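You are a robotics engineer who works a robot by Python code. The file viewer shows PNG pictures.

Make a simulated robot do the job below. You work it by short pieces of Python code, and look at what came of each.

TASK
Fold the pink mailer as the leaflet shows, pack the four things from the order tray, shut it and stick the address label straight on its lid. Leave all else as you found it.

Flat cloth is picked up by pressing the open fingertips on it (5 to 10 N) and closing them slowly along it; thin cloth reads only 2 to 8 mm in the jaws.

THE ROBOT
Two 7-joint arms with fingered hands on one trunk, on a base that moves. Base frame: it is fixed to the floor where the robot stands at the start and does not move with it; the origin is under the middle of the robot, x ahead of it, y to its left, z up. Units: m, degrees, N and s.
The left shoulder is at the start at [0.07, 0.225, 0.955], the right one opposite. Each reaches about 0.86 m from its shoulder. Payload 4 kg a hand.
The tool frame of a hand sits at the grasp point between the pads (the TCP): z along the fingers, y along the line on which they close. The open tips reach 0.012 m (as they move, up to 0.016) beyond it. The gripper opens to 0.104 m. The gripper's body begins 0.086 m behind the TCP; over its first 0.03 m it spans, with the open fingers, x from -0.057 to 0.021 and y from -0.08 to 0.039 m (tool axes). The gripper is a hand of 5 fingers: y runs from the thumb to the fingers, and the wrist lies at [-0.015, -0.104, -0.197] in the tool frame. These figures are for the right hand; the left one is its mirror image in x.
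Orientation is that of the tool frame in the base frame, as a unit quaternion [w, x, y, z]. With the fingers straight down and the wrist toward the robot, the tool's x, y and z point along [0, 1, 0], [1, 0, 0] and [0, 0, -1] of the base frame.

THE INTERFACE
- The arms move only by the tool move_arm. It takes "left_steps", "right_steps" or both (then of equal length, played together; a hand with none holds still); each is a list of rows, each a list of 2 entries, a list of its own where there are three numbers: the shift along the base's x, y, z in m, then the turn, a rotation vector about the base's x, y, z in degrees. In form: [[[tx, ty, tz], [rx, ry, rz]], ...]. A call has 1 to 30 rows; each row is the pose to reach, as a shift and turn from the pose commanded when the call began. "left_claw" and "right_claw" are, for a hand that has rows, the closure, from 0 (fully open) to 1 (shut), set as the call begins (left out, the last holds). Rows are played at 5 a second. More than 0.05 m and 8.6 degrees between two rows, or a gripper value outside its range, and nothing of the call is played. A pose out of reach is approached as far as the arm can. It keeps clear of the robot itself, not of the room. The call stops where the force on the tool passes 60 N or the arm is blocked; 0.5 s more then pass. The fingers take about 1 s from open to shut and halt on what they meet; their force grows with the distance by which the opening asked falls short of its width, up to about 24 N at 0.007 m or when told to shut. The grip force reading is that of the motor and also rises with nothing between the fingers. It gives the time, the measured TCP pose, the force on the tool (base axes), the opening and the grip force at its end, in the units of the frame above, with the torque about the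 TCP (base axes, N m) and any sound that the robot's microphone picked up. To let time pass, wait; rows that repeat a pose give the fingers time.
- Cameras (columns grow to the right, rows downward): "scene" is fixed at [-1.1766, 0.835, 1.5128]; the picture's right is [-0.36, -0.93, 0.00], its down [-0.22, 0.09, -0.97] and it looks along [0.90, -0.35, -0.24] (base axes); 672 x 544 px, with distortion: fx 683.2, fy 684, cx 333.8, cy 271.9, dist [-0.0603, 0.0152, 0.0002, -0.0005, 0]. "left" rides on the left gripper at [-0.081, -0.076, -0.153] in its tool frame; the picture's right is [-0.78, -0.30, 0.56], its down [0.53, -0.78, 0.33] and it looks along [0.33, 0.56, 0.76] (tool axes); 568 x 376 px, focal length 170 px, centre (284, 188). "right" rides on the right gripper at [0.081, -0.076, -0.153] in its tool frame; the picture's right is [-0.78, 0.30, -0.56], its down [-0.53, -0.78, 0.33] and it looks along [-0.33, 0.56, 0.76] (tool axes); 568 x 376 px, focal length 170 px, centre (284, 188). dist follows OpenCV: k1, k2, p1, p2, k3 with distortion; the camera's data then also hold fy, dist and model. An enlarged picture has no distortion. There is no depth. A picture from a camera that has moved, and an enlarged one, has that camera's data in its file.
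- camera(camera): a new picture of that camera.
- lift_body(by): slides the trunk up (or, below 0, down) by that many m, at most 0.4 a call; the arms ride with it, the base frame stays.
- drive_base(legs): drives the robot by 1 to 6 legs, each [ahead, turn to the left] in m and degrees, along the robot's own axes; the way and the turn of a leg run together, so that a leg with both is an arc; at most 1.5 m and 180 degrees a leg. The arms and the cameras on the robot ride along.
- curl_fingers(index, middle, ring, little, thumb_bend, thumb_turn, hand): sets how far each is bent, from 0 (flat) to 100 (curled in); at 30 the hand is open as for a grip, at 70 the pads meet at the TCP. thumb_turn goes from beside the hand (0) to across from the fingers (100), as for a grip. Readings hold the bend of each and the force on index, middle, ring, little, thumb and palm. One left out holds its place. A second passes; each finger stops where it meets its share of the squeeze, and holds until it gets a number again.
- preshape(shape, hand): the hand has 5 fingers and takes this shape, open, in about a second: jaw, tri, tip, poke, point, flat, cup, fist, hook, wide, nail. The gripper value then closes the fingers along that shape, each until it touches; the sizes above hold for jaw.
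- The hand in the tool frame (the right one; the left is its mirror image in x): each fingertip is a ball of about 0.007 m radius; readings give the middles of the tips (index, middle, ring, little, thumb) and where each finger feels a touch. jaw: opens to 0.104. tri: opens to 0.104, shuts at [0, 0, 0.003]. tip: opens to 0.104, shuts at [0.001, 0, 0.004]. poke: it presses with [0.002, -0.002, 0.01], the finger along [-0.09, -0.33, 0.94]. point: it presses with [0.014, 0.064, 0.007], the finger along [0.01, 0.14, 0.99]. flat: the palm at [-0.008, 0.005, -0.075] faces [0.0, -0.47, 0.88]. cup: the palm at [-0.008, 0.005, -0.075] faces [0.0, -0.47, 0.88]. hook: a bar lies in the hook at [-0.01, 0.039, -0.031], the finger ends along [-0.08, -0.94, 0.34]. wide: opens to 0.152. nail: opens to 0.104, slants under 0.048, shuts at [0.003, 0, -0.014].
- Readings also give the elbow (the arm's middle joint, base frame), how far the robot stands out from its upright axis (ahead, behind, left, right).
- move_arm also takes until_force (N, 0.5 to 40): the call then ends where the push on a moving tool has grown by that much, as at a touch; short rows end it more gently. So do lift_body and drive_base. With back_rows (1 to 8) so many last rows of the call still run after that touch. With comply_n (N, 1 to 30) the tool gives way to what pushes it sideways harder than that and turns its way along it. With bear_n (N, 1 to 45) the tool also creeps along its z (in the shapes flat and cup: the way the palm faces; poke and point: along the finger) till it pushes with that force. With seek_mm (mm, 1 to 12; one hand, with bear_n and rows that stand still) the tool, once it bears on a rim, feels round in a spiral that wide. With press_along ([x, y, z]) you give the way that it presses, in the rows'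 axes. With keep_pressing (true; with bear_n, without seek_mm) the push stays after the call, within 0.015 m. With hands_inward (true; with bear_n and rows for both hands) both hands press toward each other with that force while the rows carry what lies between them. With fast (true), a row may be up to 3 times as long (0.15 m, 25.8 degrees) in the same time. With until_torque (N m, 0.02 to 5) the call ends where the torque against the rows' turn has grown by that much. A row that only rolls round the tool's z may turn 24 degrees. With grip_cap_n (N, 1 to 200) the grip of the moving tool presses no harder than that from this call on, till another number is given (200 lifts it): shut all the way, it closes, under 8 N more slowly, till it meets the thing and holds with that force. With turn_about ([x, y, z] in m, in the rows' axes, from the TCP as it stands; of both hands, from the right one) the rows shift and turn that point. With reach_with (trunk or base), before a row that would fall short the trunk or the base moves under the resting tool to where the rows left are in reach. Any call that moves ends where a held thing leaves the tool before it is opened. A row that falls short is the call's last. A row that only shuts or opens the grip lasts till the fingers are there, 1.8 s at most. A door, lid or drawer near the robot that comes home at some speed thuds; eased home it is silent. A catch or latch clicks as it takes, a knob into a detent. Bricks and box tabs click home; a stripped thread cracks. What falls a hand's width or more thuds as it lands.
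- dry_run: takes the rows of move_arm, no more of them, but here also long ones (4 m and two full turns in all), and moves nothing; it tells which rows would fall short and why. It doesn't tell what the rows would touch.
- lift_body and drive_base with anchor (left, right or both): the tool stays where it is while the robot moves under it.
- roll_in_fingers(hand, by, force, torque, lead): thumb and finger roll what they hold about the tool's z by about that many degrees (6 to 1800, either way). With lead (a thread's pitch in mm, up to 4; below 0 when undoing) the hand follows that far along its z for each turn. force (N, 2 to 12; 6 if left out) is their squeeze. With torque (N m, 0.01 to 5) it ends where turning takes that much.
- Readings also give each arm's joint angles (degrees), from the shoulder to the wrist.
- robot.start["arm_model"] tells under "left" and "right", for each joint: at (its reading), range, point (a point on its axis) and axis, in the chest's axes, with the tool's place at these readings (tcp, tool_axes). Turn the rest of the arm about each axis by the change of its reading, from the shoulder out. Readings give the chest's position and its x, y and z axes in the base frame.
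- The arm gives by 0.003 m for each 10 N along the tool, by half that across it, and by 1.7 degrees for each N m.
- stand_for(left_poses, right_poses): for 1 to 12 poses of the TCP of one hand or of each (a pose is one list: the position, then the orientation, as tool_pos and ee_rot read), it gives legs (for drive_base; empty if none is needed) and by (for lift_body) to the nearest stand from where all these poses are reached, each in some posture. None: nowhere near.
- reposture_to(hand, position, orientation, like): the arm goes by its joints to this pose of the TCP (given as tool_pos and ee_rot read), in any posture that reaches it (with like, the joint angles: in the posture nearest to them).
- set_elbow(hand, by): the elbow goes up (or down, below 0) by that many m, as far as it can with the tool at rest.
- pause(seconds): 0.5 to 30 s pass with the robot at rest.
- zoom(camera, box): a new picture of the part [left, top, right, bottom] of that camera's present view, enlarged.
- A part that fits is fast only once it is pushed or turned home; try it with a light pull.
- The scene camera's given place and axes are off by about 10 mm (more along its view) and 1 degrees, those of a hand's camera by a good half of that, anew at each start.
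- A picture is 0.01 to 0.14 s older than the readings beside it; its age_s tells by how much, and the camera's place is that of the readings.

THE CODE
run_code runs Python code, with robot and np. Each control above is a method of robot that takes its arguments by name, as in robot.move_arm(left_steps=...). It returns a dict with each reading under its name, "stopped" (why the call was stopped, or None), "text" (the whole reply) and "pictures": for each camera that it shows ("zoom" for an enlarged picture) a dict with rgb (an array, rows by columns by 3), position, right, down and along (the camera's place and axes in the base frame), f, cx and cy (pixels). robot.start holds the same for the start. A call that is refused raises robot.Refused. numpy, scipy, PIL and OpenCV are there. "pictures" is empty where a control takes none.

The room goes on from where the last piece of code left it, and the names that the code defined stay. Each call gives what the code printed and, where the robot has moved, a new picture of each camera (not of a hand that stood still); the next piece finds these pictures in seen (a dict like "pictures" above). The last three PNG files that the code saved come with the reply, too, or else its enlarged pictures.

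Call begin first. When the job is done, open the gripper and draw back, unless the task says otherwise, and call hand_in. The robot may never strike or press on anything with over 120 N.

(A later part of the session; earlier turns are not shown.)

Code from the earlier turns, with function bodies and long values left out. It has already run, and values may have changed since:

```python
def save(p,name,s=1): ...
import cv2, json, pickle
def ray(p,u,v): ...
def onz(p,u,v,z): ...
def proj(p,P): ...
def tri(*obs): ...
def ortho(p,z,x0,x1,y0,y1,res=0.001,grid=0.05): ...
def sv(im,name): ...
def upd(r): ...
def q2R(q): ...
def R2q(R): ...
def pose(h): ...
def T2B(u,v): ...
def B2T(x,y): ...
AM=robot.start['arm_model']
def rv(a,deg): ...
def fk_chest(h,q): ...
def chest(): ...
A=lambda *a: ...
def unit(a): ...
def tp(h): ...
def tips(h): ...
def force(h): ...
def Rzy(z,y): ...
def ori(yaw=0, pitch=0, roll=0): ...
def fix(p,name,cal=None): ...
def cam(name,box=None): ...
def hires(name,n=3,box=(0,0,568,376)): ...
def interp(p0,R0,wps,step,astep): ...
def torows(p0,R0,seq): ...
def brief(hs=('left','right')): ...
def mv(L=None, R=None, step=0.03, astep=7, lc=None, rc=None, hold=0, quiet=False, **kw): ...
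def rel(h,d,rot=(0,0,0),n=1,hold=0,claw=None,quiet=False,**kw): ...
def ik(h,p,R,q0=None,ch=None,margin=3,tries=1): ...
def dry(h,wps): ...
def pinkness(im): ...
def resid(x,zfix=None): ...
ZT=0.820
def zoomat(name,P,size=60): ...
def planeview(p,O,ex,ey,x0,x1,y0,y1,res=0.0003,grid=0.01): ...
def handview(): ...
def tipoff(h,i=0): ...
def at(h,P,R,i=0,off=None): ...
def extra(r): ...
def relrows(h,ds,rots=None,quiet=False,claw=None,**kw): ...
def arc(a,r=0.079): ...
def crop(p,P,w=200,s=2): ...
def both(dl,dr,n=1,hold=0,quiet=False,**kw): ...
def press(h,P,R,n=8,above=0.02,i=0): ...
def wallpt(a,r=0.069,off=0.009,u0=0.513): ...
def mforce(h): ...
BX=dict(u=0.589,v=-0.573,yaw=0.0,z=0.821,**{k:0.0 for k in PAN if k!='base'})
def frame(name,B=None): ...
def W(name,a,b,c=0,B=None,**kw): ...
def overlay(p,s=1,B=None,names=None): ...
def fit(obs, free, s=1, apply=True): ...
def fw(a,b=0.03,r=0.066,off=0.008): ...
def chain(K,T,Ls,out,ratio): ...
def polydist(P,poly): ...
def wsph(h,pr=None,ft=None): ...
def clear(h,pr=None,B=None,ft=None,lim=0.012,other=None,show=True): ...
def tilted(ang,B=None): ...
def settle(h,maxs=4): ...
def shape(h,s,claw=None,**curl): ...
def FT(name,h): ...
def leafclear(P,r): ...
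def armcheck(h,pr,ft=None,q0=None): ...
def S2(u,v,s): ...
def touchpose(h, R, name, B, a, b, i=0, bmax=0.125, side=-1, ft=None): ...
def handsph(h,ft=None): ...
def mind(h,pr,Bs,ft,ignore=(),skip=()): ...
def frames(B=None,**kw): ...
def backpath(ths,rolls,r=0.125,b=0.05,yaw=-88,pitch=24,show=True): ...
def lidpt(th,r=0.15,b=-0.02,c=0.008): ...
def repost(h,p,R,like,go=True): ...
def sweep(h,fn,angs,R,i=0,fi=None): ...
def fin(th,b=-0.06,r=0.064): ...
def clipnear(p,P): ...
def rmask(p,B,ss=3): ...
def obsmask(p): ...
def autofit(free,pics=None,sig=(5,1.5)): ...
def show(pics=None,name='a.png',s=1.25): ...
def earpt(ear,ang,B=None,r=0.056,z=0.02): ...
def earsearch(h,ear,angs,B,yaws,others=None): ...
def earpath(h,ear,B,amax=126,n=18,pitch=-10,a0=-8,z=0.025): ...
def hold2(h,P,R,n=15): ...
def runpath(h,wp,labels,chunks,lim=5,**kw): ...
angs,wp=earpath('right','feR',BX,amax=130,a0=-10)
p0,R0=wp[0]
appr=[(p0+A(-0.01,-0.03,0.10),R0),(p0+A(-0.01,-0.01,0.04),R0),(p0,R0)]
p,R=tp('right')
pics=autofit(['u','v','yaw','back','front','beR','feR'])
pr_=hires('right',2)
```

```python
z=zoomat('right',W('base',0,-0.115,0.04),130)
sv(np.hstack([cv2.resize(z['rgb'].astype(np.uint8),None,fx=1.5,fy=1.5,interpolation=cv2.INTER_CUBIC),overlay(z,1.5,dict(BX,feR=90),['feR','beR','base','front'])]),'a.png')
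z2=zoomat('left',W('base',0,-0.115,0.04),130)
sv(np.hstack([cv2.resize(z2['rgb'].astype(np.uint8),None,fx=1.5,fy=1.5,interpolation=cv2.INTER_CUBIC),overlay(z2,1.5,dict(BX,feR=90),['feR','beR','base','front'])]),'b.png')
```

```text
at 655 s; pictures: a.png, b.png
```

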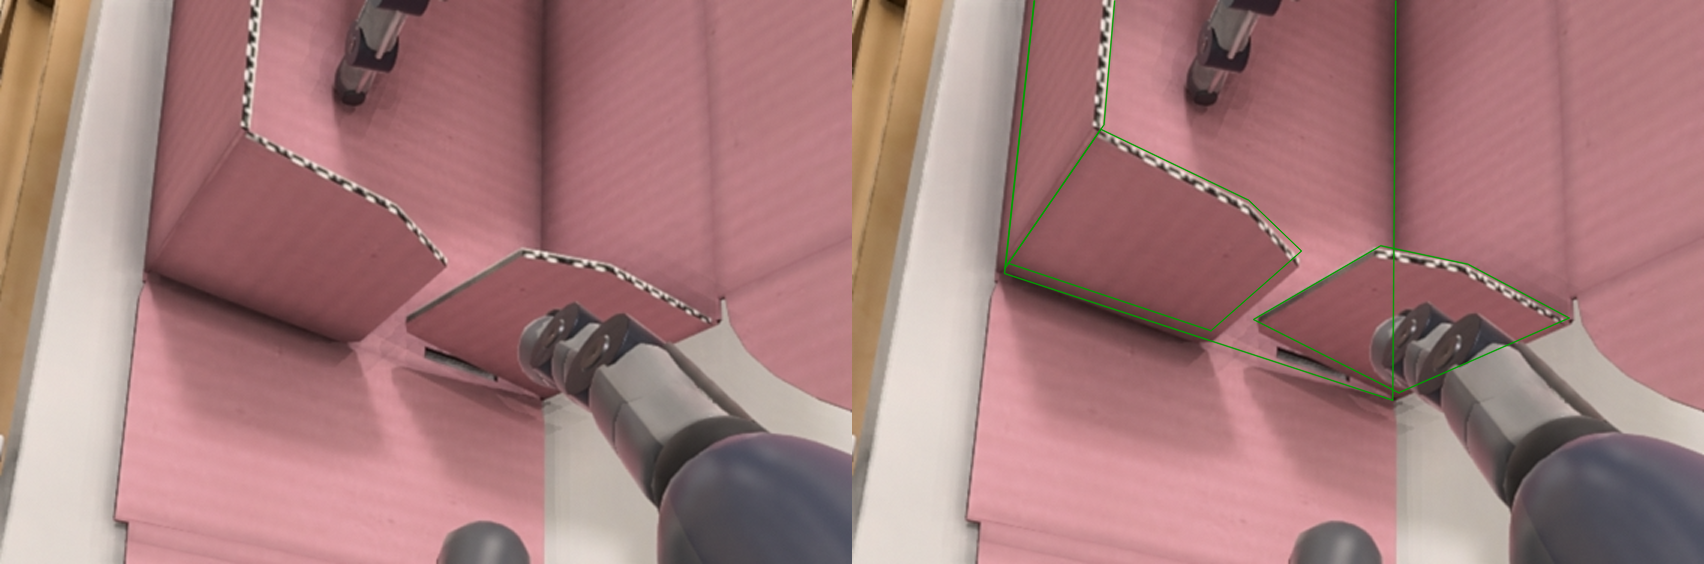

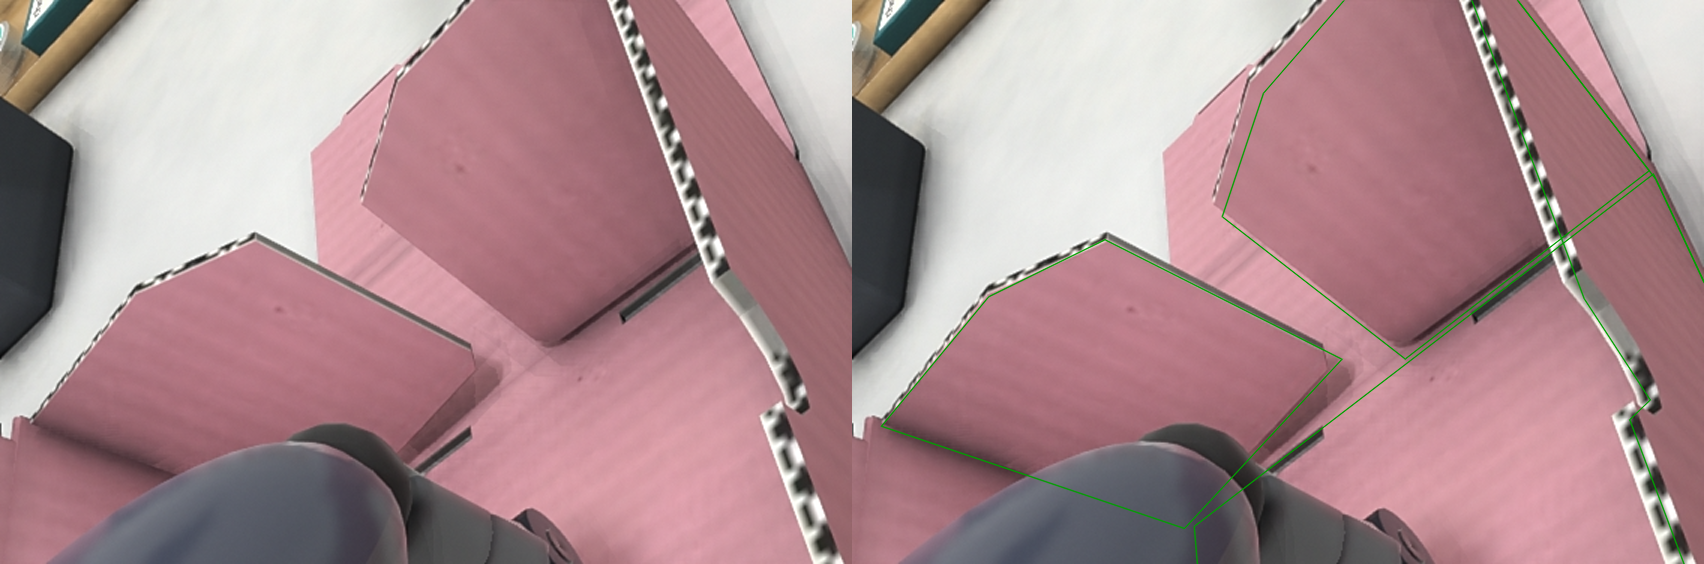

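```python
BX['feR']=88
Rn=ori(92,5,0)
angs=np.linspace(76,92,9)
wp=[at('right',W('duR',0.22,-0.13,-0.008,back=a_),Rn,off=FT('bar','right')[0]) for a_ in angs]
p0,R0=wp[0]
appr=[(p0+A(-0.06,-0.10,0.03),R0),(p0+A(0.0,-0.08,0.0),R0),(p0,R0)]
for pr in appr: clear('right',pr,other=wsph('left')); armcheck('right',pr)
for a_,pr in list(zip(angs,wp))[::4]: clear('right',pr,dict(BX,back=a_),other=wsph('left'))
clear('left',None,dict(BX,back=92),lim=0.03); armcheck('left',tp('left'))
```

```text
r other/index_tip/palm:224
r ik 0.0000 [  75   56 -102   50  141  -79 -115] elbow [ 0.41 -0.81  1.27] wrist [ 0.69 -0.88  1.14] leaf 0.429 0.598 forearm z 0.270
r other/index_tip/palm:215
r ik 0.0002 [  69   30 -100    7  144  -93 -126] elbow [ 0.5  -0.7   1.21] wrist [ 0.75 -0.86  1.11] leaf 0.375 0.546 forearm z 0.240
r duR/index:5 duR/index_tip:8 other/index_tip/palm:147
r ik 0.0001 [  72   42 -100   46  141  -73 -109] elbow [ 0.47 -0.76  1.24] wrist [ 0.75 -0.78  1.11] leaf 0.309 0.480 forearm z 0.240
r duR/index:-8 duR/index_tip:-4 duR/thumb_tip:11 other/index_tip/palm:147
r duR/index:-4 duR/index_tip:-2 duR/thumb_tip:11 other/index_tip/palm:138
r duR/index_tip:-1 duR/index:0 duR/thumb_tip:11 other/index_tip/palm:131
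l base/index_tip:-1 base/thumb_tip:0 table/index_tip:1 table/thumb_tip:2 base/index:17 base/thumb:23
l ik 0.0000 [ 42  19 -84  91  50 -44  -8] elbow [ 0.49 -0.01  1.09] wrist [ 0.57 -0.31  1.03] leaf 0.272 0.288 forearm z 0.161
at 655 s; pictures: none, as the robot has not moved
```

```python
Rn=ori(85,10,0)
angs=np.linspace(74,92,10)
wp=[at('right',W('duR',0.22,-0.14,-0.0085,back=a_),Rn,off=FT('bar','right')[0]) for a_ in angs]
p0,R0=wp[0]
appr=[(p0+A(-0.06,-0.09,0.03),R0),(p0+A(-0.005,-0.06,0.0),R0),(p0,R0)]
for pr in appr: clear('right',pr,other=wsph('left')); armcheck('right',pr)
clear('right',wp[-1],dict(BX,back=92))
mv(R=appr,step=0.015,hold=1)
i=runpath('right',wp,angs,(6,8,9,10),lim=2.5)
pics=autofit(['back','lid']); show(pics)
```

```text
r other/index_tip/palm:224
r ik 0.0000 [  72   58 -102   51  149  -76 -115] elbow [ 0.4  -0.82  1.26] wrist [ 0.67 -0.89  1.12] leaf 0.425 0.613 forearm z 0.249
r other/index_tip/palm:206
r ik 0.0001 [  68   41 -100   28  150  -82 -118] elbow [ 0.46 -0.76  1.22] wrist [ 0.72 -0.86  1.09] leaf 0.365 0.559 forearm z 0.219
r duR/index:7 duR/index_tip:12 other/index_tip/palm:157
r ik 0.0001 [  69   45  -99   46  147  -70 -110] elbow [ 0.45 -0.77  1.23] wrist [ 0.73 -0.8   1.09] leaf 0.314 0.503 forearm z 0.219
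r duR/index:-3 duR/index_tip:-1
R p [ 0.7246 -0.6665  0.9146] z [ 0.01  0.17 -0.99] y [0.09 0.98 0.17] F [-0.2  0.5 -0.4] ff [0.0, 0.0, 0.0, 0.1, 0.0, 0.0] w 0.0468 q [  64   45  -86   46  137  -73 -106]
84 [-0.2  0.2  0.1] [0.0, 0.0, 0.1, 0.1, 0.1, 0.1] other [-0.6  0.7 15.9]
88 [-0.2 -0.2  0.4] [0.1, 0.0, 0.1, 0.0, 0.0, 0.0] other [-0.2 -0.1 15.7]
90 [ 0.4  0.5 -0.1] [0.0, 0.0, 0.0, 0.1, 0.0, 0.0] other [-0.1  0.6 15.3]
92 [0.2 0.1 0.1] [0.2, 0.0, 0.0, 0.1, 0.1, 0.1] other [ 0.1 -0.3 15.3]
{'back': 98.5, 'lid': -15.9} rms 0.304
at 664 s; pictures: scene, right, a.png
```

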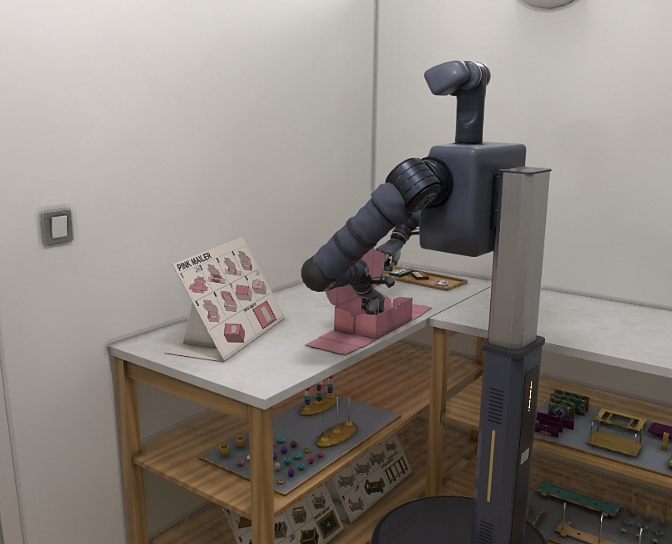

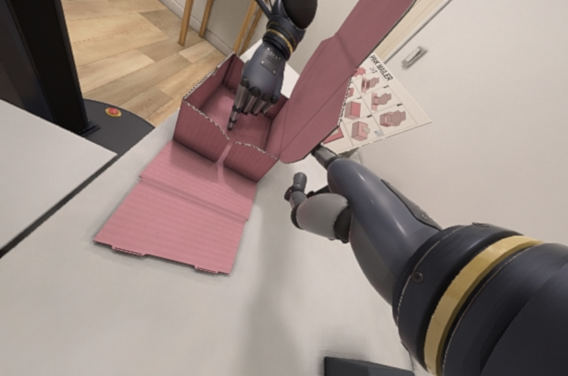

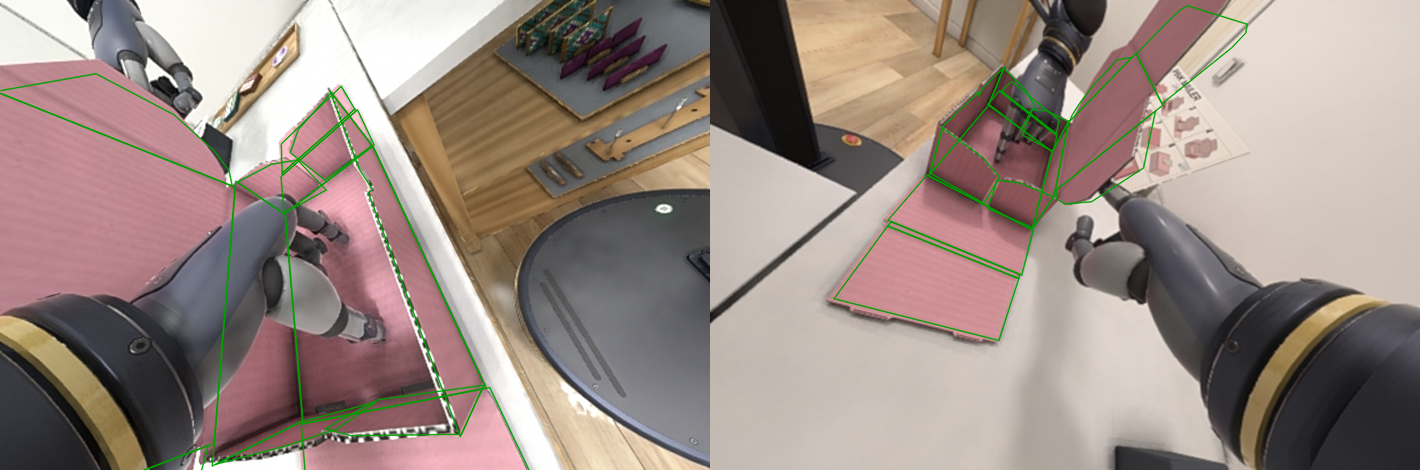

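```python
BX['back']=91; BX['lid']=-0.5
pics=autofit(['back']); show(pics,'a.png')
z=zoomat('right',W('base',0,-0.115,0.02),150); 
sv(np.hstack([cv2.resize(z['rgb'].astype(np.uint8),None,fx=1.5,fy=1.5,interpolation=cv2.INTER_CUBIC),overlay(z,1.5,None,['feR','beR','base','front','back'])]),'b.png')
```

```text
{'back': 93.0} rms 0.243
at 664 s; pictures: a.png, b.png
```

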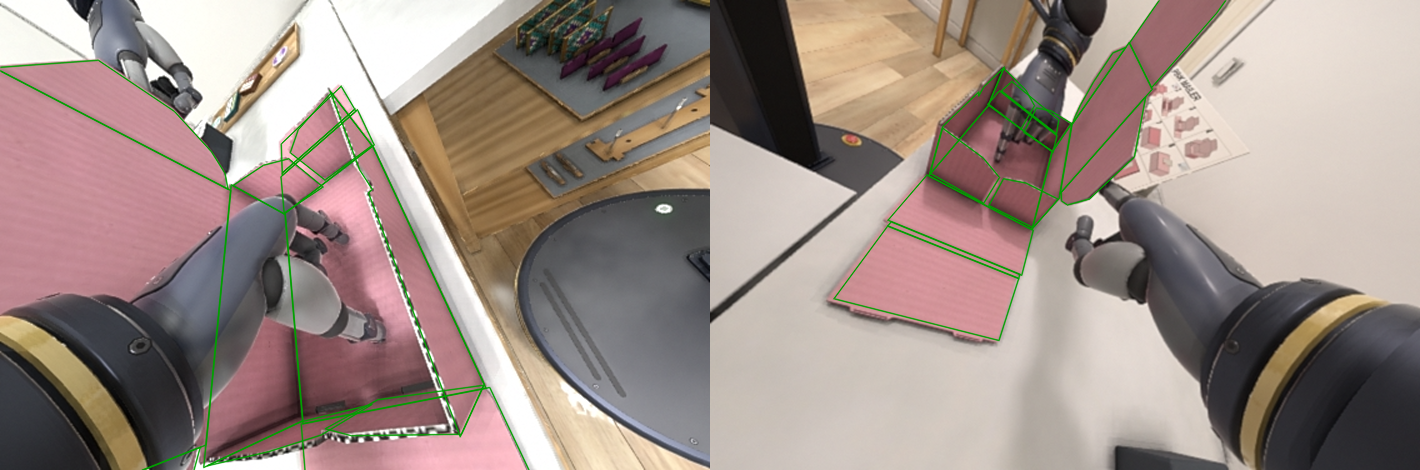

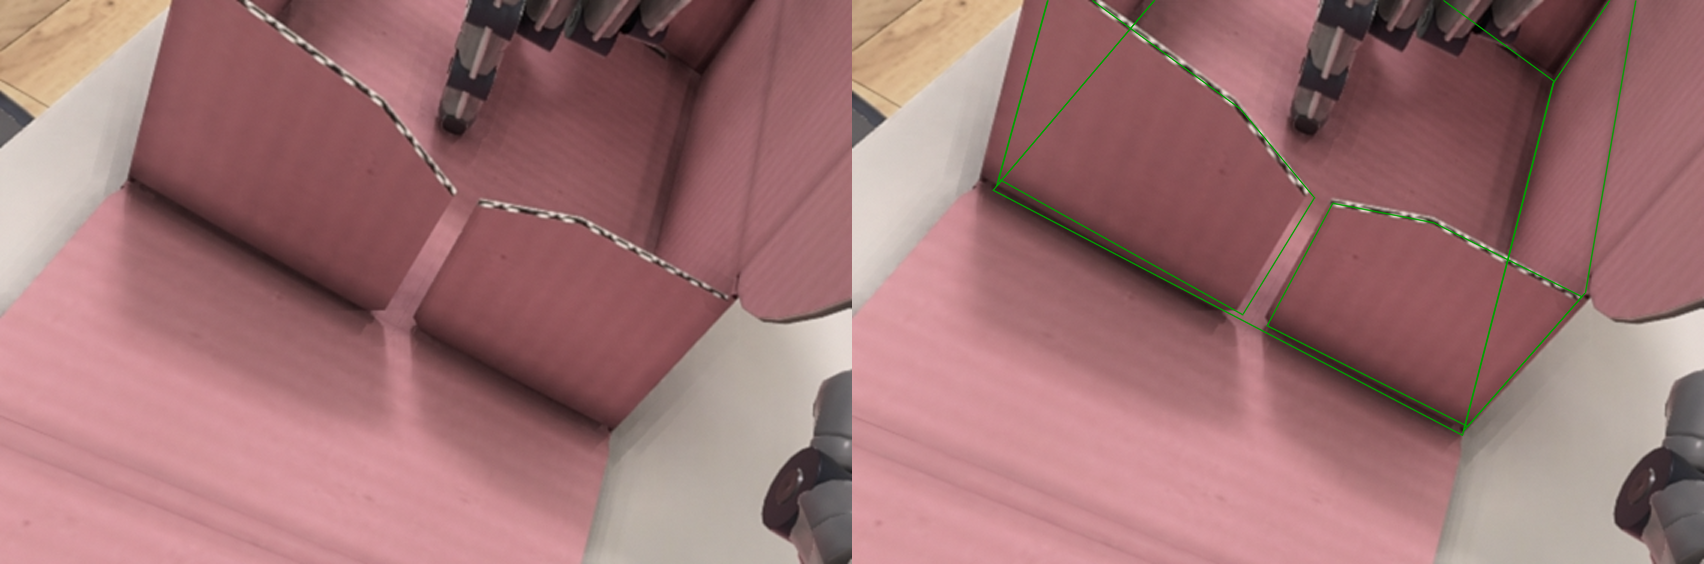

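```python
mv(R=wp[::-1][1:7],step=0.006,quiet=True)
p,R=tp('right')
mv(R=[(p+A(-0.005,-0.06,0.0),R),(p+A(-0.10,-0.09,0.04),R)],step=0.02,hold=1)
BX['back']=88
pics=autofit(['u','v','yaw','back','front']); show(pics)
```

```text
R p [ 0.6081 -0.7561  0.9573] z [ 0.02  0.18 -0.98] y [0.08 0.98 0.18] F [ 0.6 -0.7  0.3] ff [0.0, 0.0, 0.0, 0.1, 0.0, 0.0] w 0.0468 q [  60   70  -84   68  138  -74 -109]
{'u': 0.5893, 'v': -0.4377, 'yaw': 1.9, 'back': 92.9, 'front': 92.9} rms 0.151
at 668 s; pictures: scene, right, a.png
```

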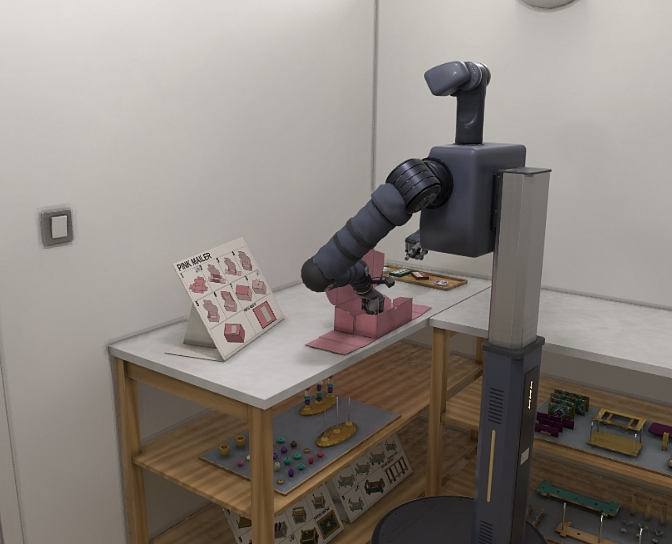

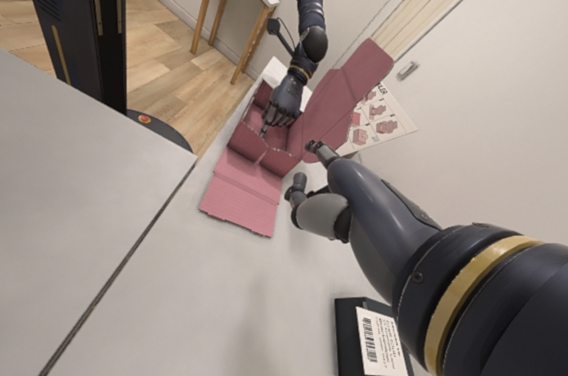

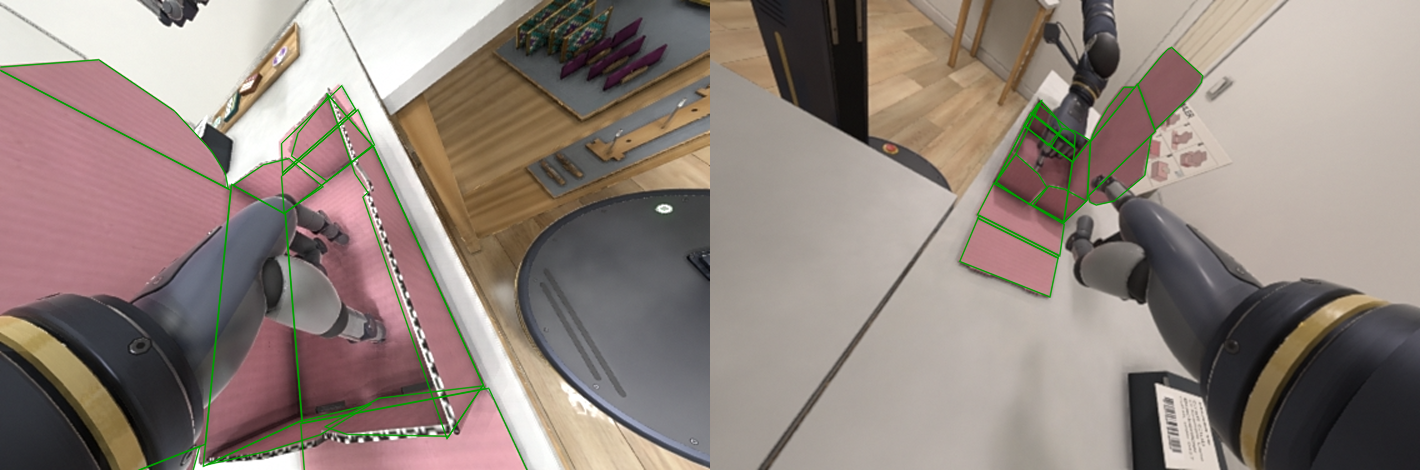

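```python
BX['front']=89.5; BX['yaw']=2.1
Rn=ori(80,15,0)
angs=np.linspace(97,88,7)
wp=[at('right',W('duR',0.22,-0.155,+0.008,back=a_),Rn,off=FT('bar','right')[0]) for a_ in angs]
p0,R0=wp[0]
appr=[(p0+A(-0.01,-0.05,0.0),R0),(p0,R0)]
for pr in appr: clear('right',pr,other=wsph('left')); armcheck('right',pr)
clear('right',wp[-1],dict(BX,back=88))
mv(R=appr,step=0.015,hold=1)
mv(R=wp,step=0.003,hold=2)
mv(R=[wp[0],(p0+A(-0.03,-0.09,0.04),R0)],step=0.015,hold=1)
BX['back']=88
pics=autofit(['back']); show(pics)
```

```text
r other/index_tip/middle:192
r ik 0.0000 [  54   63  -83   60  145  -70 -113] elbow [ 0.36 -0.83  1.23] wrist [ 0.62 -0.88  1.07] leaf 0.412 0.606 forearm z 0.204
r duR/index_tip:11 duR/index:12 other/index_tip/palm:147
r ik 0.0000 [  55   62  -84   68  143  -63 -107] elbow [ 0.36 -0.83  1.23] wrist [ 0.63 -0.83  1.07] leaf 0.369 0.559 forearm z 0.204
r duR/index_tip:1 duR/index:3
R p [ 0.6429 -0.6802  0.9084] z [ 0.04  0.26 -0.97] y [0.17 0.95 0.26] F [-0.1 -0.3  0.1] ff [0.0, 0.1, 0.0, 0.1, 0.0, 0.1] w 0.0468 q [  56   62  -85   68  144  -63 -107]
R p [ 0.6644 -0.6789  0.9156] z [ 0.04  0.26 -0.97] y [0.17 0.95 0.26] F [ 0.  -0.7 -0.1] ff [0.1, 0.0, 0.0, 0.0, 0.0, 0.1] w 0.0468 q [  58   58  -86   63  144  -65 -107]
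R p [ 0.6096 -0.7691  0.952 ] z [ 0.04  0.25 -0.97] y [0.16 0.95 0.26] F [ 0.2  1.  -0.1] ff [0.0, 0.0, 0.1, 0.0, 0.0, 0.1] w 0.0468 q [  59   69  -85   63  146  -75 -113]
{'back': 88.1} rms 0.134
at 676 s; pictures: scene, right, a.png
```

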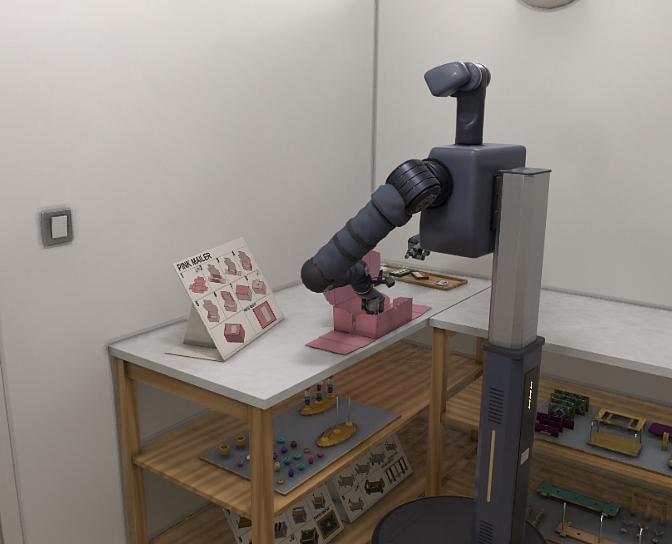

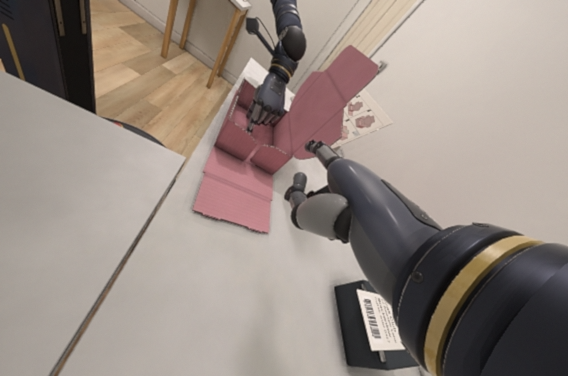

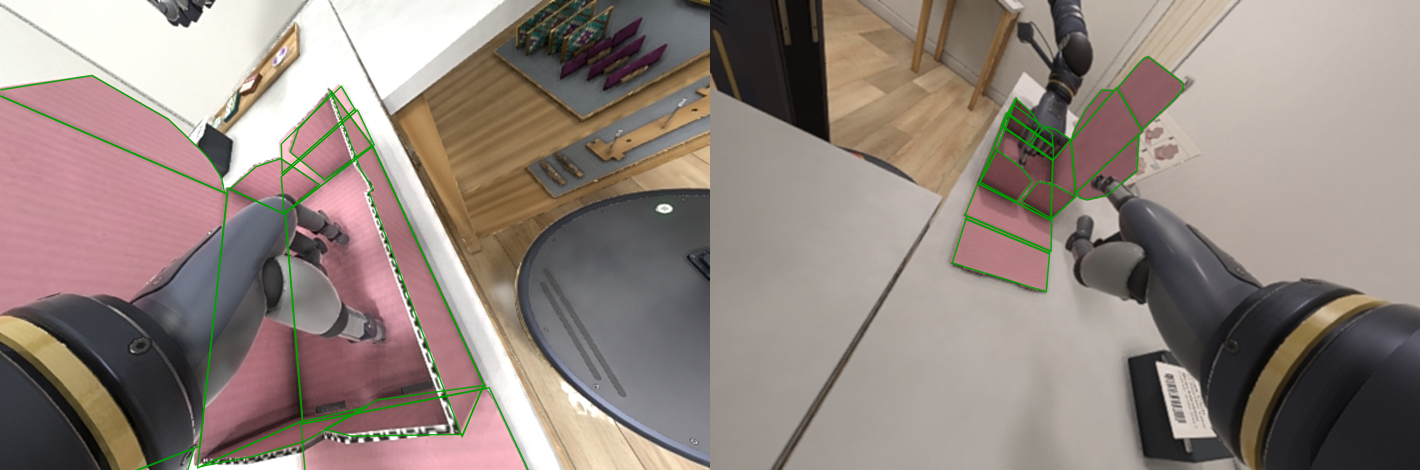

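```python
def tiltB(al,B=None):
    B=dict(BX if B is None else B); ea=rv([0,0,1],B['yaw'])@A(1,0,0); s=0.076*(1-np.cos(np.radians(al)))
    B.update(pit=al,z=B['z']+0.076*np.sin(np.radians(al)),u=B['u']+s*ea[0],v=B['v']+s*ea[1]); return B
def rel_to(B0,B1,pr,name='base'):
    R0,t0=frame(name,B0); R1,t1=frame(name,B1); D=R1@R0.T
    return (D@(pr[0]-t0)+t1,D@pr[1])
Pp=W('feL',-0.076-0.060,0.1155+0.022); Rp=ori(-90+BX['yaw']+3,0,0)
prP=(Pp-Rp@A(0,0,0.003),Rp)
clear('left',prP,ft=FT('tip55','left'),lim=0.02); armcheck('left',prP)
B14=tiltB(14); prT=rel_to(BX,B14,prP); armcheck('left',prT)
for yw,pt in ((65,22),(75,22),(55,22),(65,26)):
    Rf=ori(yw,pt,0); P=W('base',-0.04,-0.25,0); P[2]=ZT+0.009
    pr=at('right',P,Rf,off=FT('flat','right')[1]); print(yw,pt)
    clear('right',pr,B14,ft=FT('flat','right')); armcheck('right',pr,FT('flat','right'))
    armcheck('right',(pr[0]-0.06*rv([0,0,1],yw)@A(1,0,0),Rf),FT('flat','right'))
```

```text
l feL/middle_tip:13 feL/middle:13 front/index:14 front/index_tip:14 feL/ring:20
l ik 0.0000 [ 43  37 -83 113  51 -48  -7] elbow [0.47 0.08 1.12] wrist [ 0.54 -0.22  1.08] leaf 0.301 0.322 forearm z 0.211
l ik 0.0000 [ 49  35 -80 105  78 -53 -17] elbow [0.49 0.07 1.14] wrist [ 0.6  -0.22  1.1 ] leaf 0.278 0.272 forearm z 0.233
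65 22
r siR/ring:1 siR/ring_tip:1 table/middle_tip:2 table/ring_tip:3 table/index_tip:3 siR/index:4 siR/middle:5 table/little_tip:5 siR/index_tip:6 siR/middle_tip:8
r ik 0.0000 [  17   59  -61   46  160  -69 -135] elbow [ 0.28 -0.81  1.15] wrist [ 0.45 -0.93  0.91] leaf 0.471 0.684 forearm z 0.045
r ik 0.0001 [  20   54  -61   25  158  -84 -140] elbow [ 0.3  -0.8   1.13] wrist [ 0.43 -0.98  0.91] leaf 0.529 0.730 forearm z 0.045
75 22
r siR/ring:0 siR/ring_tip:0 siR/index:0 table/middle_tip:2 table/ring_tip:3 table/index_tip:3 siR/middle:5 table/little_tip:5 siR/index_tip:6 siR/middle_tip:7 siR/little_tip:12
r ik 0.0000 [  31   51  -77   27  161  -83 -141] elbow [ 0.34 -0.79  1.13] wrist [ 0.49 -0.94  0.91] leaf 0.471 0.672 forearm z 0.045
r ik 0.0156 [  34   42  -77    5  158  -98 -147] elbow [ 0.35 -0.77  1.12] wrist [ 0.47 -0.99  0.93] leaf 0.526 0.690 forearm z 0.061
55 22
r table/middle_tip:2 siR/ring:3 siR/ring_tip:3 table/ring_tip:3 table/index_tip:3 table/little_tip:5 siR/middle:6 siR/index:6 siR/index_tip:7 siR/middle_tip:9
r ik 0.0000 [   0   61  -44   59  161  -57 -132] elbow [ 0.23 -0.82  1.15] wrist [ 0.41 -0.91  0.91] leaf 0.471 0.690 forearm z 0.045
r ik 0.0001 [  -2   61  -39   48  159  -68 -135] elbow [ 0.23 -0.82  1.15] wrist [ 0.38 -0.95  0.91] leaf 0.531 0.749 forearm z 0.045
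65 26
r table/index_tip:2 table/ring_tip:2 table/middle_tip:2 siR/ring:3 siR/ring_tip:3 table/little_tip:3 table/thumb_tip:4 table/thumb:5 siR/index:6 table/middle:6 siR/middle:8 siR/index_tip:8 siR/middle_tip:9
r ik 0.0000 [  17   54  -58   37  159  -76 -138] elbow [ 0.29 -0.8   1.13] wrist [ 0.45 -0.93  0.9 ] leaf 0.471 0.688 forearm z 0.026
r ik 0.0046 [  25   45  -60    7  156  -94 -144] elbow [ 0.33 -0.77  1.11] wrist [ 0.42 -0.98  0.9 ] leaf 0.529 0.695 forearm z 0.031
at 676 s; pictures: none, as the robot has not moved
```

```python
print(AM['right']['range'])
p,R=tp('right'); Rf=ori(60,23,0)
mv(R=[(A(0.52,-0.83,0.93),Rf)],step=0.02,quiet=True)
shape('right','flat',claw=0)
P=W('base',-0.042,-0.25,0); P[2]=ZT+0.009; df=rv([0,0,1],60)@A(1,0,0)
prF=at('right',P,Rf,1)
mv(R=[(prF[0]-0.06*df+A(0,0,0.03),Rf),(prF[0]-0.06*df+A(0,0,0.003),Rf)],step=0.015,hold=1)
clear('right')
rel('left',[0,0,0.10],n=5,quiet=True)
mv(L=[(prP[0]+A(0,0,0.04),Rp)],step=0.02,lc=0.55,hold=3); settle('left')
pics=autofit(['u','v','yaw']); show(pics)
```

```text
[[-66.0, 170.0], [-23.0, 147.0], [-147.0, 147.0], [2.0, 144.0], [-164.0, 164.0], [-115.0, 115.0], [-172.0, 172.0]]
R p [ 0.4699 -0.8161  0.7741] z [ 0.2   0.34 -0.92] y [0.46 0.8  0.39] F [-0.1  0.3 -0.2] ff [0.0, 0.1, 0.1, 0.0, 0.0, 0.0] w 0.0964 q [   2   52  -20   36  135  -81 -132]
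r table/ring_tip:7
STOPPED stopped in row 3 (left hand): the held thing left the tool; the commanded pose is now the measured one
L p [ 0.5317 -0.3261  0.9255] z [ 0.  0. -1.] y [ 0.09 -1.   -0.  ] F [-0.3  0.3 -0.8] ff [0.0, 0.0, 0.0, 0.0, 0.0, 0.1] w 0.0465 q [ 45  38 -80 119  53 -53  -4]
{'u': 0.5891, 'v': -0.4315, 'yaw': 1.6} rms 0.110
at 687 s; pictures: scene, right, left, a.png
```

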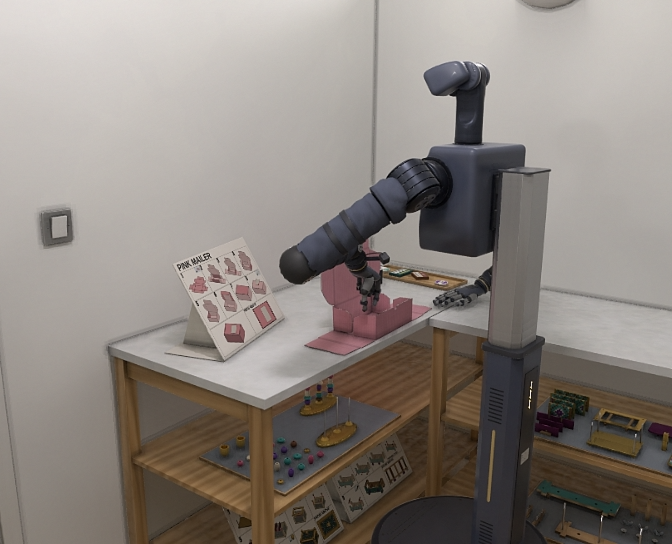

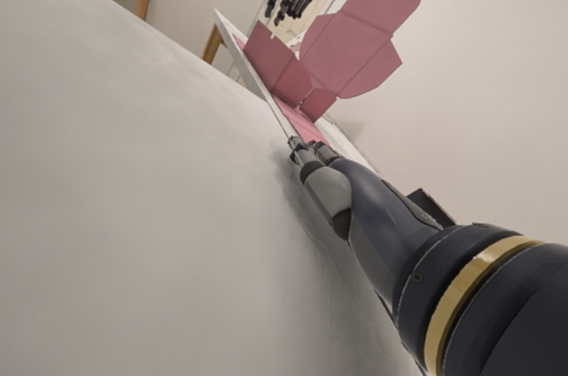

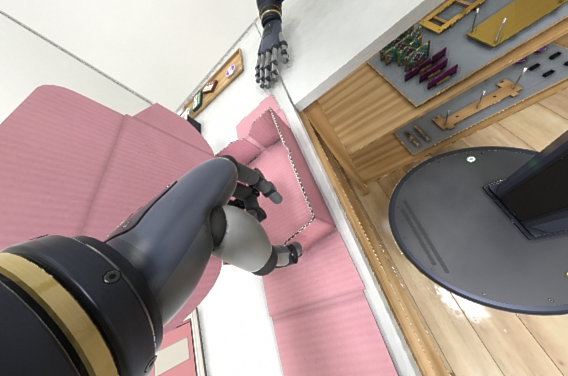

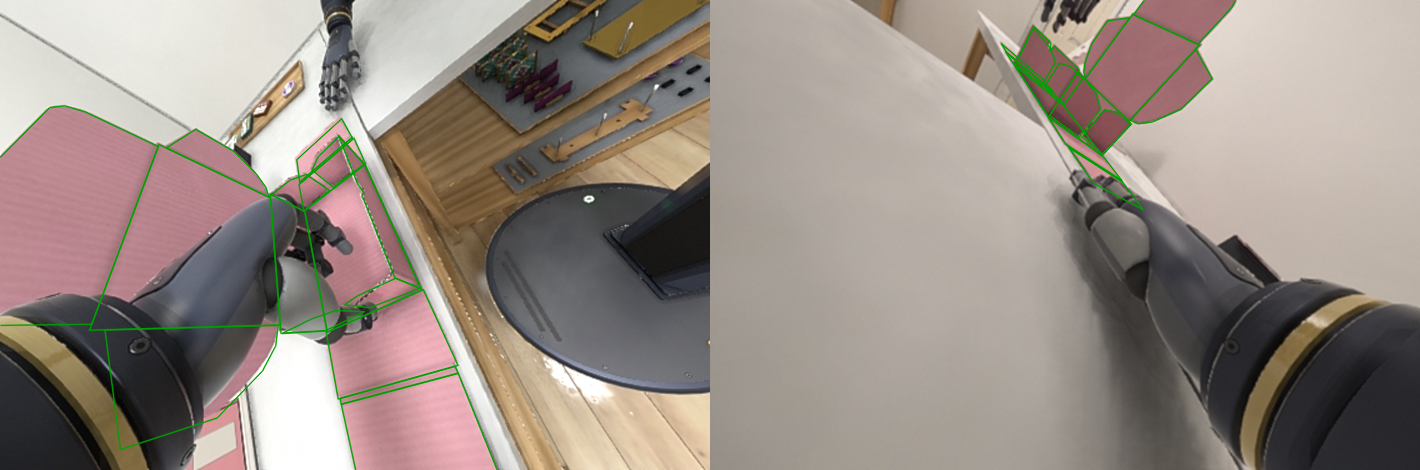

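```python
def goup(h,dz=0.10,d=None):
    p,R=tp(h); tgt=p+(A(0,0,dz) if d is None else np.array(d))
    for k in range(3):
        r=mv(**{h[0].upper():[(tgt,R)]},step=0.015,quiet=True)
        if not r['stopped']: break
z=zoomat('left',W('base',-0.02,0.115,0.04),170)
sv(np.hstack([cv2.resize(z['rgb'].astype(np.uint8),None,fx=1.5,fy=1.5,interpolation=cv2.INTER_CUBIC),overlay(z,1.5,None,['feL','beL','base','front'])]),'a.png')
p=cam('scene',[290,250,440,371]); sv(np.hstack([p['rgb'].astype(np.uint8),overlay(p,1)]),'b.png')
```

```text
at 687 s; pictures: a.png, b.png
```

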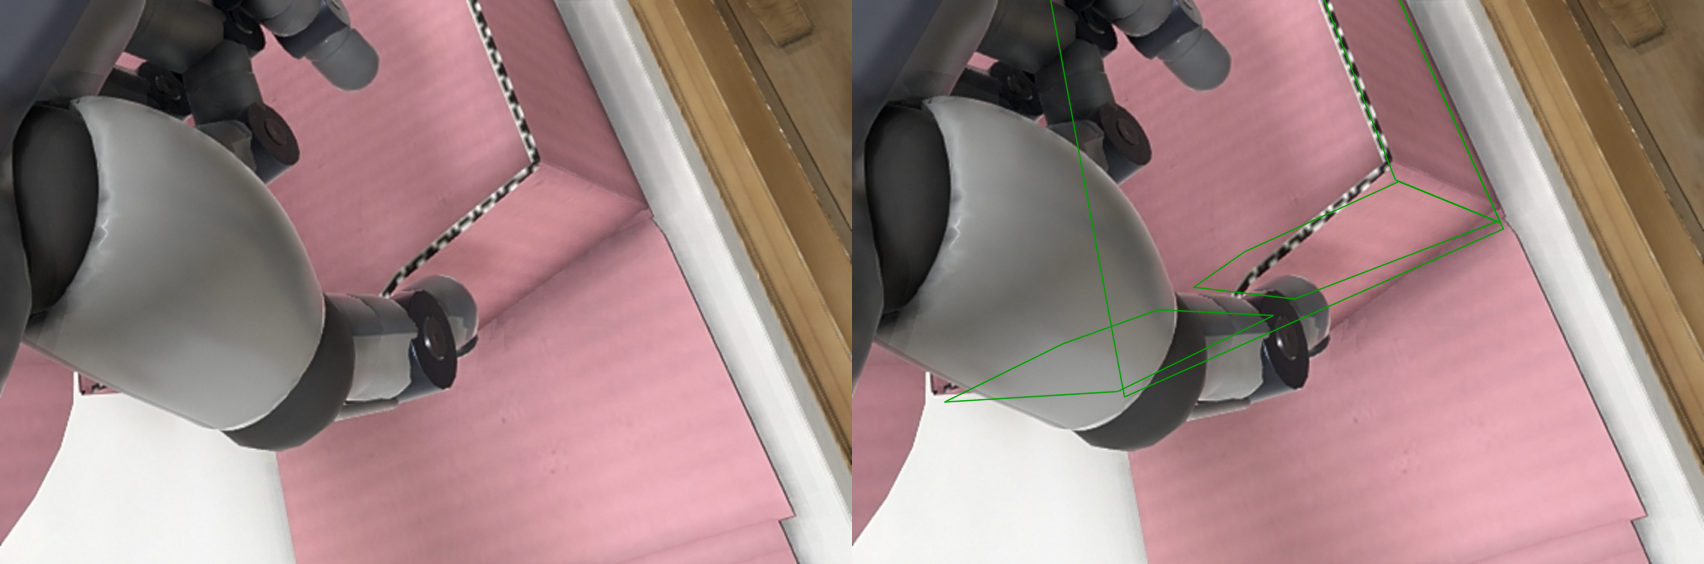

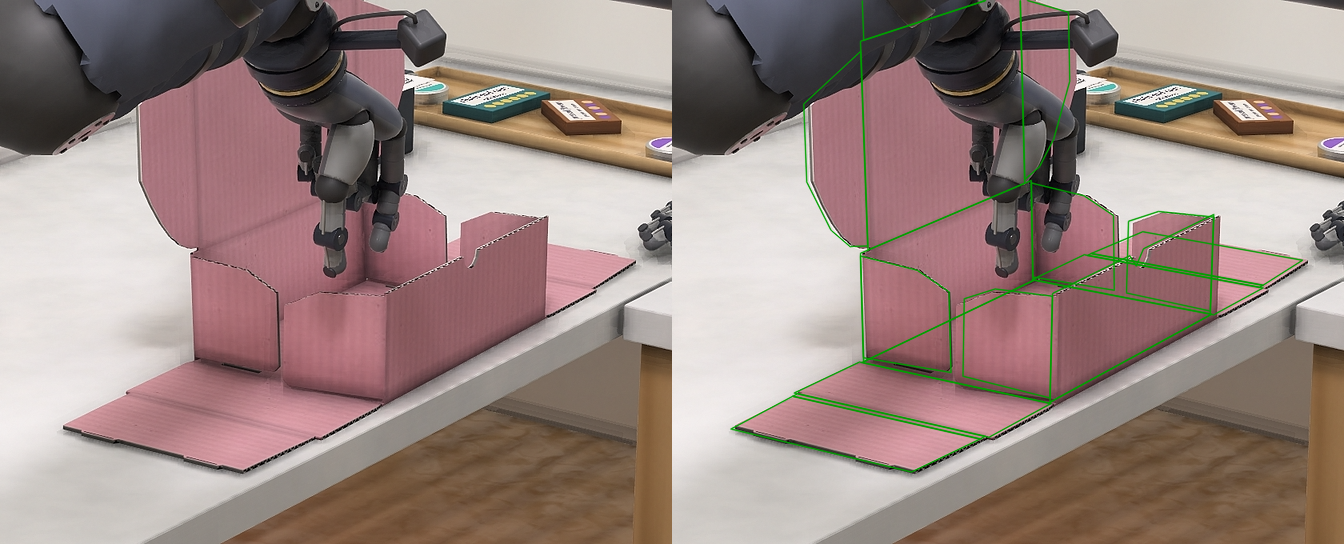

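```python
BX['feL']=84; BX['v']=-0.4335; BX['yaw']=1.9
Pp=W('feL',-0.076-0.060,0.1155+0.020); Rp=ori(-90+BX['yaw'],0,0); prP=(Pp-Rp@A(0,0,0.003),Rp)
mv(L=[(prP[0]+A(0,0,0.03),Rp),prP],step=0.01,hold=1)
rel('left',[0,0,0],claw=1,hold=5,grip_cap_n=6); settle('left'); brief(['left'])
B0=dict(BX); pr0=tp('left')
mv(L=[rel_to(B0,tiltB(a_,B0),pr0) for a_ in (4,8,12,16)],step=0.006,hold=2)
B16=tiltB(16,B0)
pl,pr_=cam('left'),cam('right'); ps=cam('scene',[290,250,440,371])
sv(np.hstack([overlay(pl,1.25,B16),overlay(pr_,1.25,B16)]),'a.png'); sv(overlay(ps,1,B16),'b.png')
```

```text
L p [ 0.5277 -0.3158  0.8835] z [ 0.  0. -1.] y [ 0.03 -1.   -0.  ] F [ 0.3 -0.7 -0.2] ff [0.1, 0.0, 0.1, 0.0, 0.1, 0.0] w 0.0472 q [ 43  38 -83 113  55 -48 -13]
L p [ 0.528  -0.3161  0.8834] z [ 0.  0. -1.] y [ 0.03 -1.   -0.  ] F [-0.7  0.2 -1.1] ff [5.6, 0.1, 0.1, 0.0, 5.6, 0.1] w 0.0007 q [ 43  38 -83 113  55 -48 -13]
L p [ 0.528  -0.3161  0.8834] z [ 0.  0. -1.] y [ 0.03 -1.   -0.  ] F [ 0.  -0.4 -0.4] ff [5.5, 0.0, 0.1, 0.0, 5.6, 0.1] w 0.0007 q [ 43  38 -83 113  55 -48 -13]
L p [ 0.5501 -0.3158  0.9176] z [-0.27 -0.01 -0.96] y [ 0.03 -1.    0.  ] F [0.1 0.4 0.5] ff [5.4, 0.0, 0.0, 0.1, 5.8, 0.1] w 0.0007 q [ 50  36 -80 103  85 -54 -24]
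at 695 s; pictures: scene, left, a.png, b.png
```

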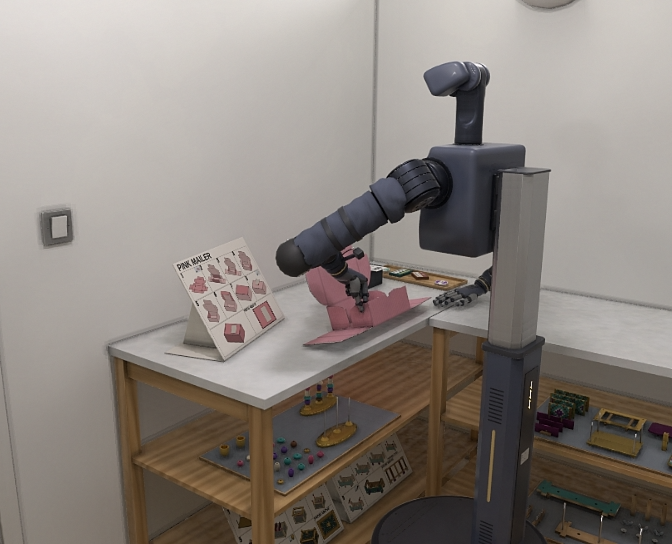

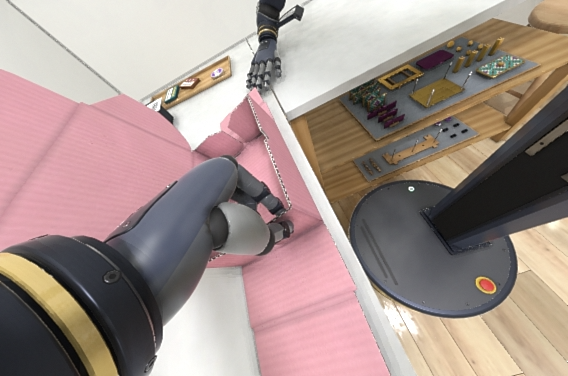

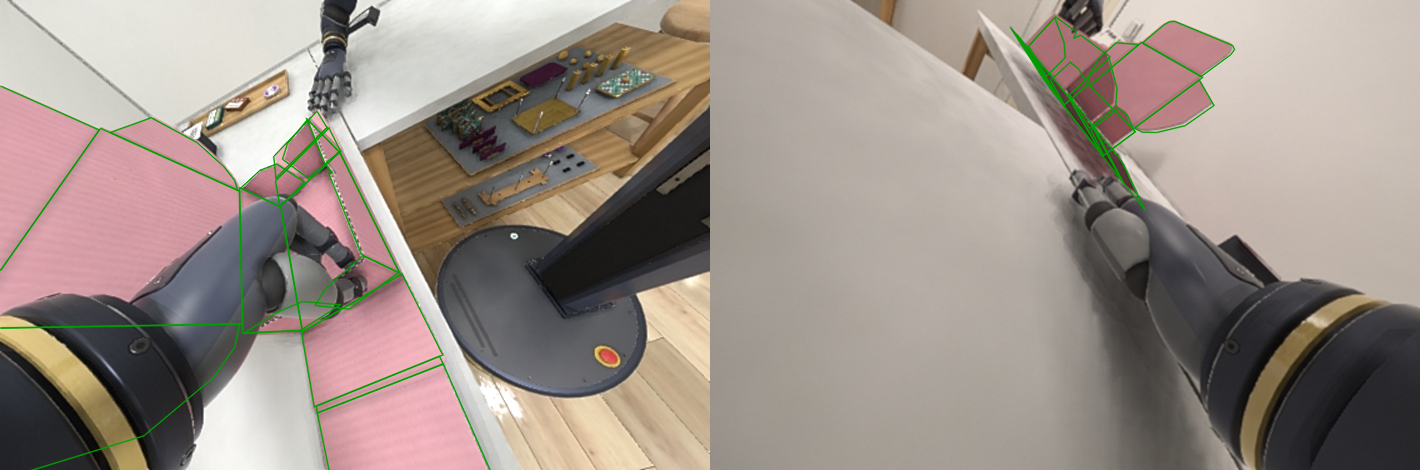

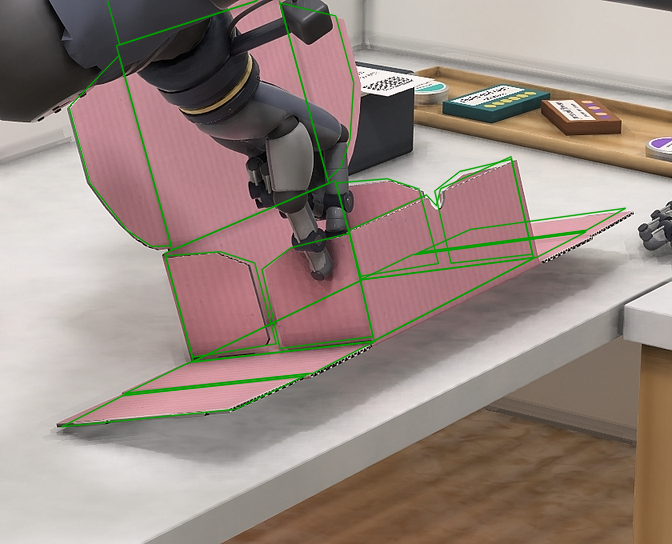

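```python
P=W('base',-0.036,-0.252,0,B0); P[2]=ZT+0.009
prF=at('right',P,Rf,1); clear('right',prF,B16)
mv(R=[(prF[0]-0.05*df+A(0,0,0.001),Rf),prF],step=0.008,hold=1)
# lower the box partly (flap comes to rest on the fingers)
mv(L=[rel_to(B0,tiltB(a_,B0),pr0) for a_ in (12,8,5,2)],step=0.005,hold=2)
brief(['right'])
pl,pr_=cam('left'),cam('right'); ps=cam('scene',[290,250,460,387])
sv(np.hstack([overlay(pl,1.25,B0),overlay(pr_,1.25,B0)]),'a.png'); sv(overlay(ps,1,B0),'b.png')
```

```text
r table/ring_tip:1 table/index_tip:2 table/middle_tip:2 table/little_tip:4 table/thumb_tip:7 siR/ring:8 siR/ring_tip:8 siR/index:8 siR/middle:11 siR/index_tip:12
R p [ 0.5045 -0.7596  0.7695] z [ 0.19  0.34 -0.92] y [0.46 0.8  0.39] F [ 0.1  0.  -0.7] ff [0.0, 0.0, 0.0, 0.0, 0.0, 0.0] w 0.0964 q [  -2   51  -19   51  133  -70 -124]
L p [ 0.5283 -0.3152  0.8871] z [-0.03 -0.   -1.  ] y [ 0.03 -1.    0.  ] F [-0.8 -0.5 -0.3] ff [5.6, 0.0, 0.1, 0.0, 5.4, 0.1] w 0.0 q [ 45  38 -84 113  59 -47 -13]
R p [ 0.5047 -0.76    0.7694] z [ 0.19  0.34 -0.92] y [0.46 0.8  0.39] F [ 0.5 -0.7 -0.2] ff [0.0, 0.3, 0.0, 0.0, 0.0, 0.0] w 0.0964 q [  -2   51  -19   51  133  -70 -124]
at 701 s; pictures: scene, right, left, a.png, b.png
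```

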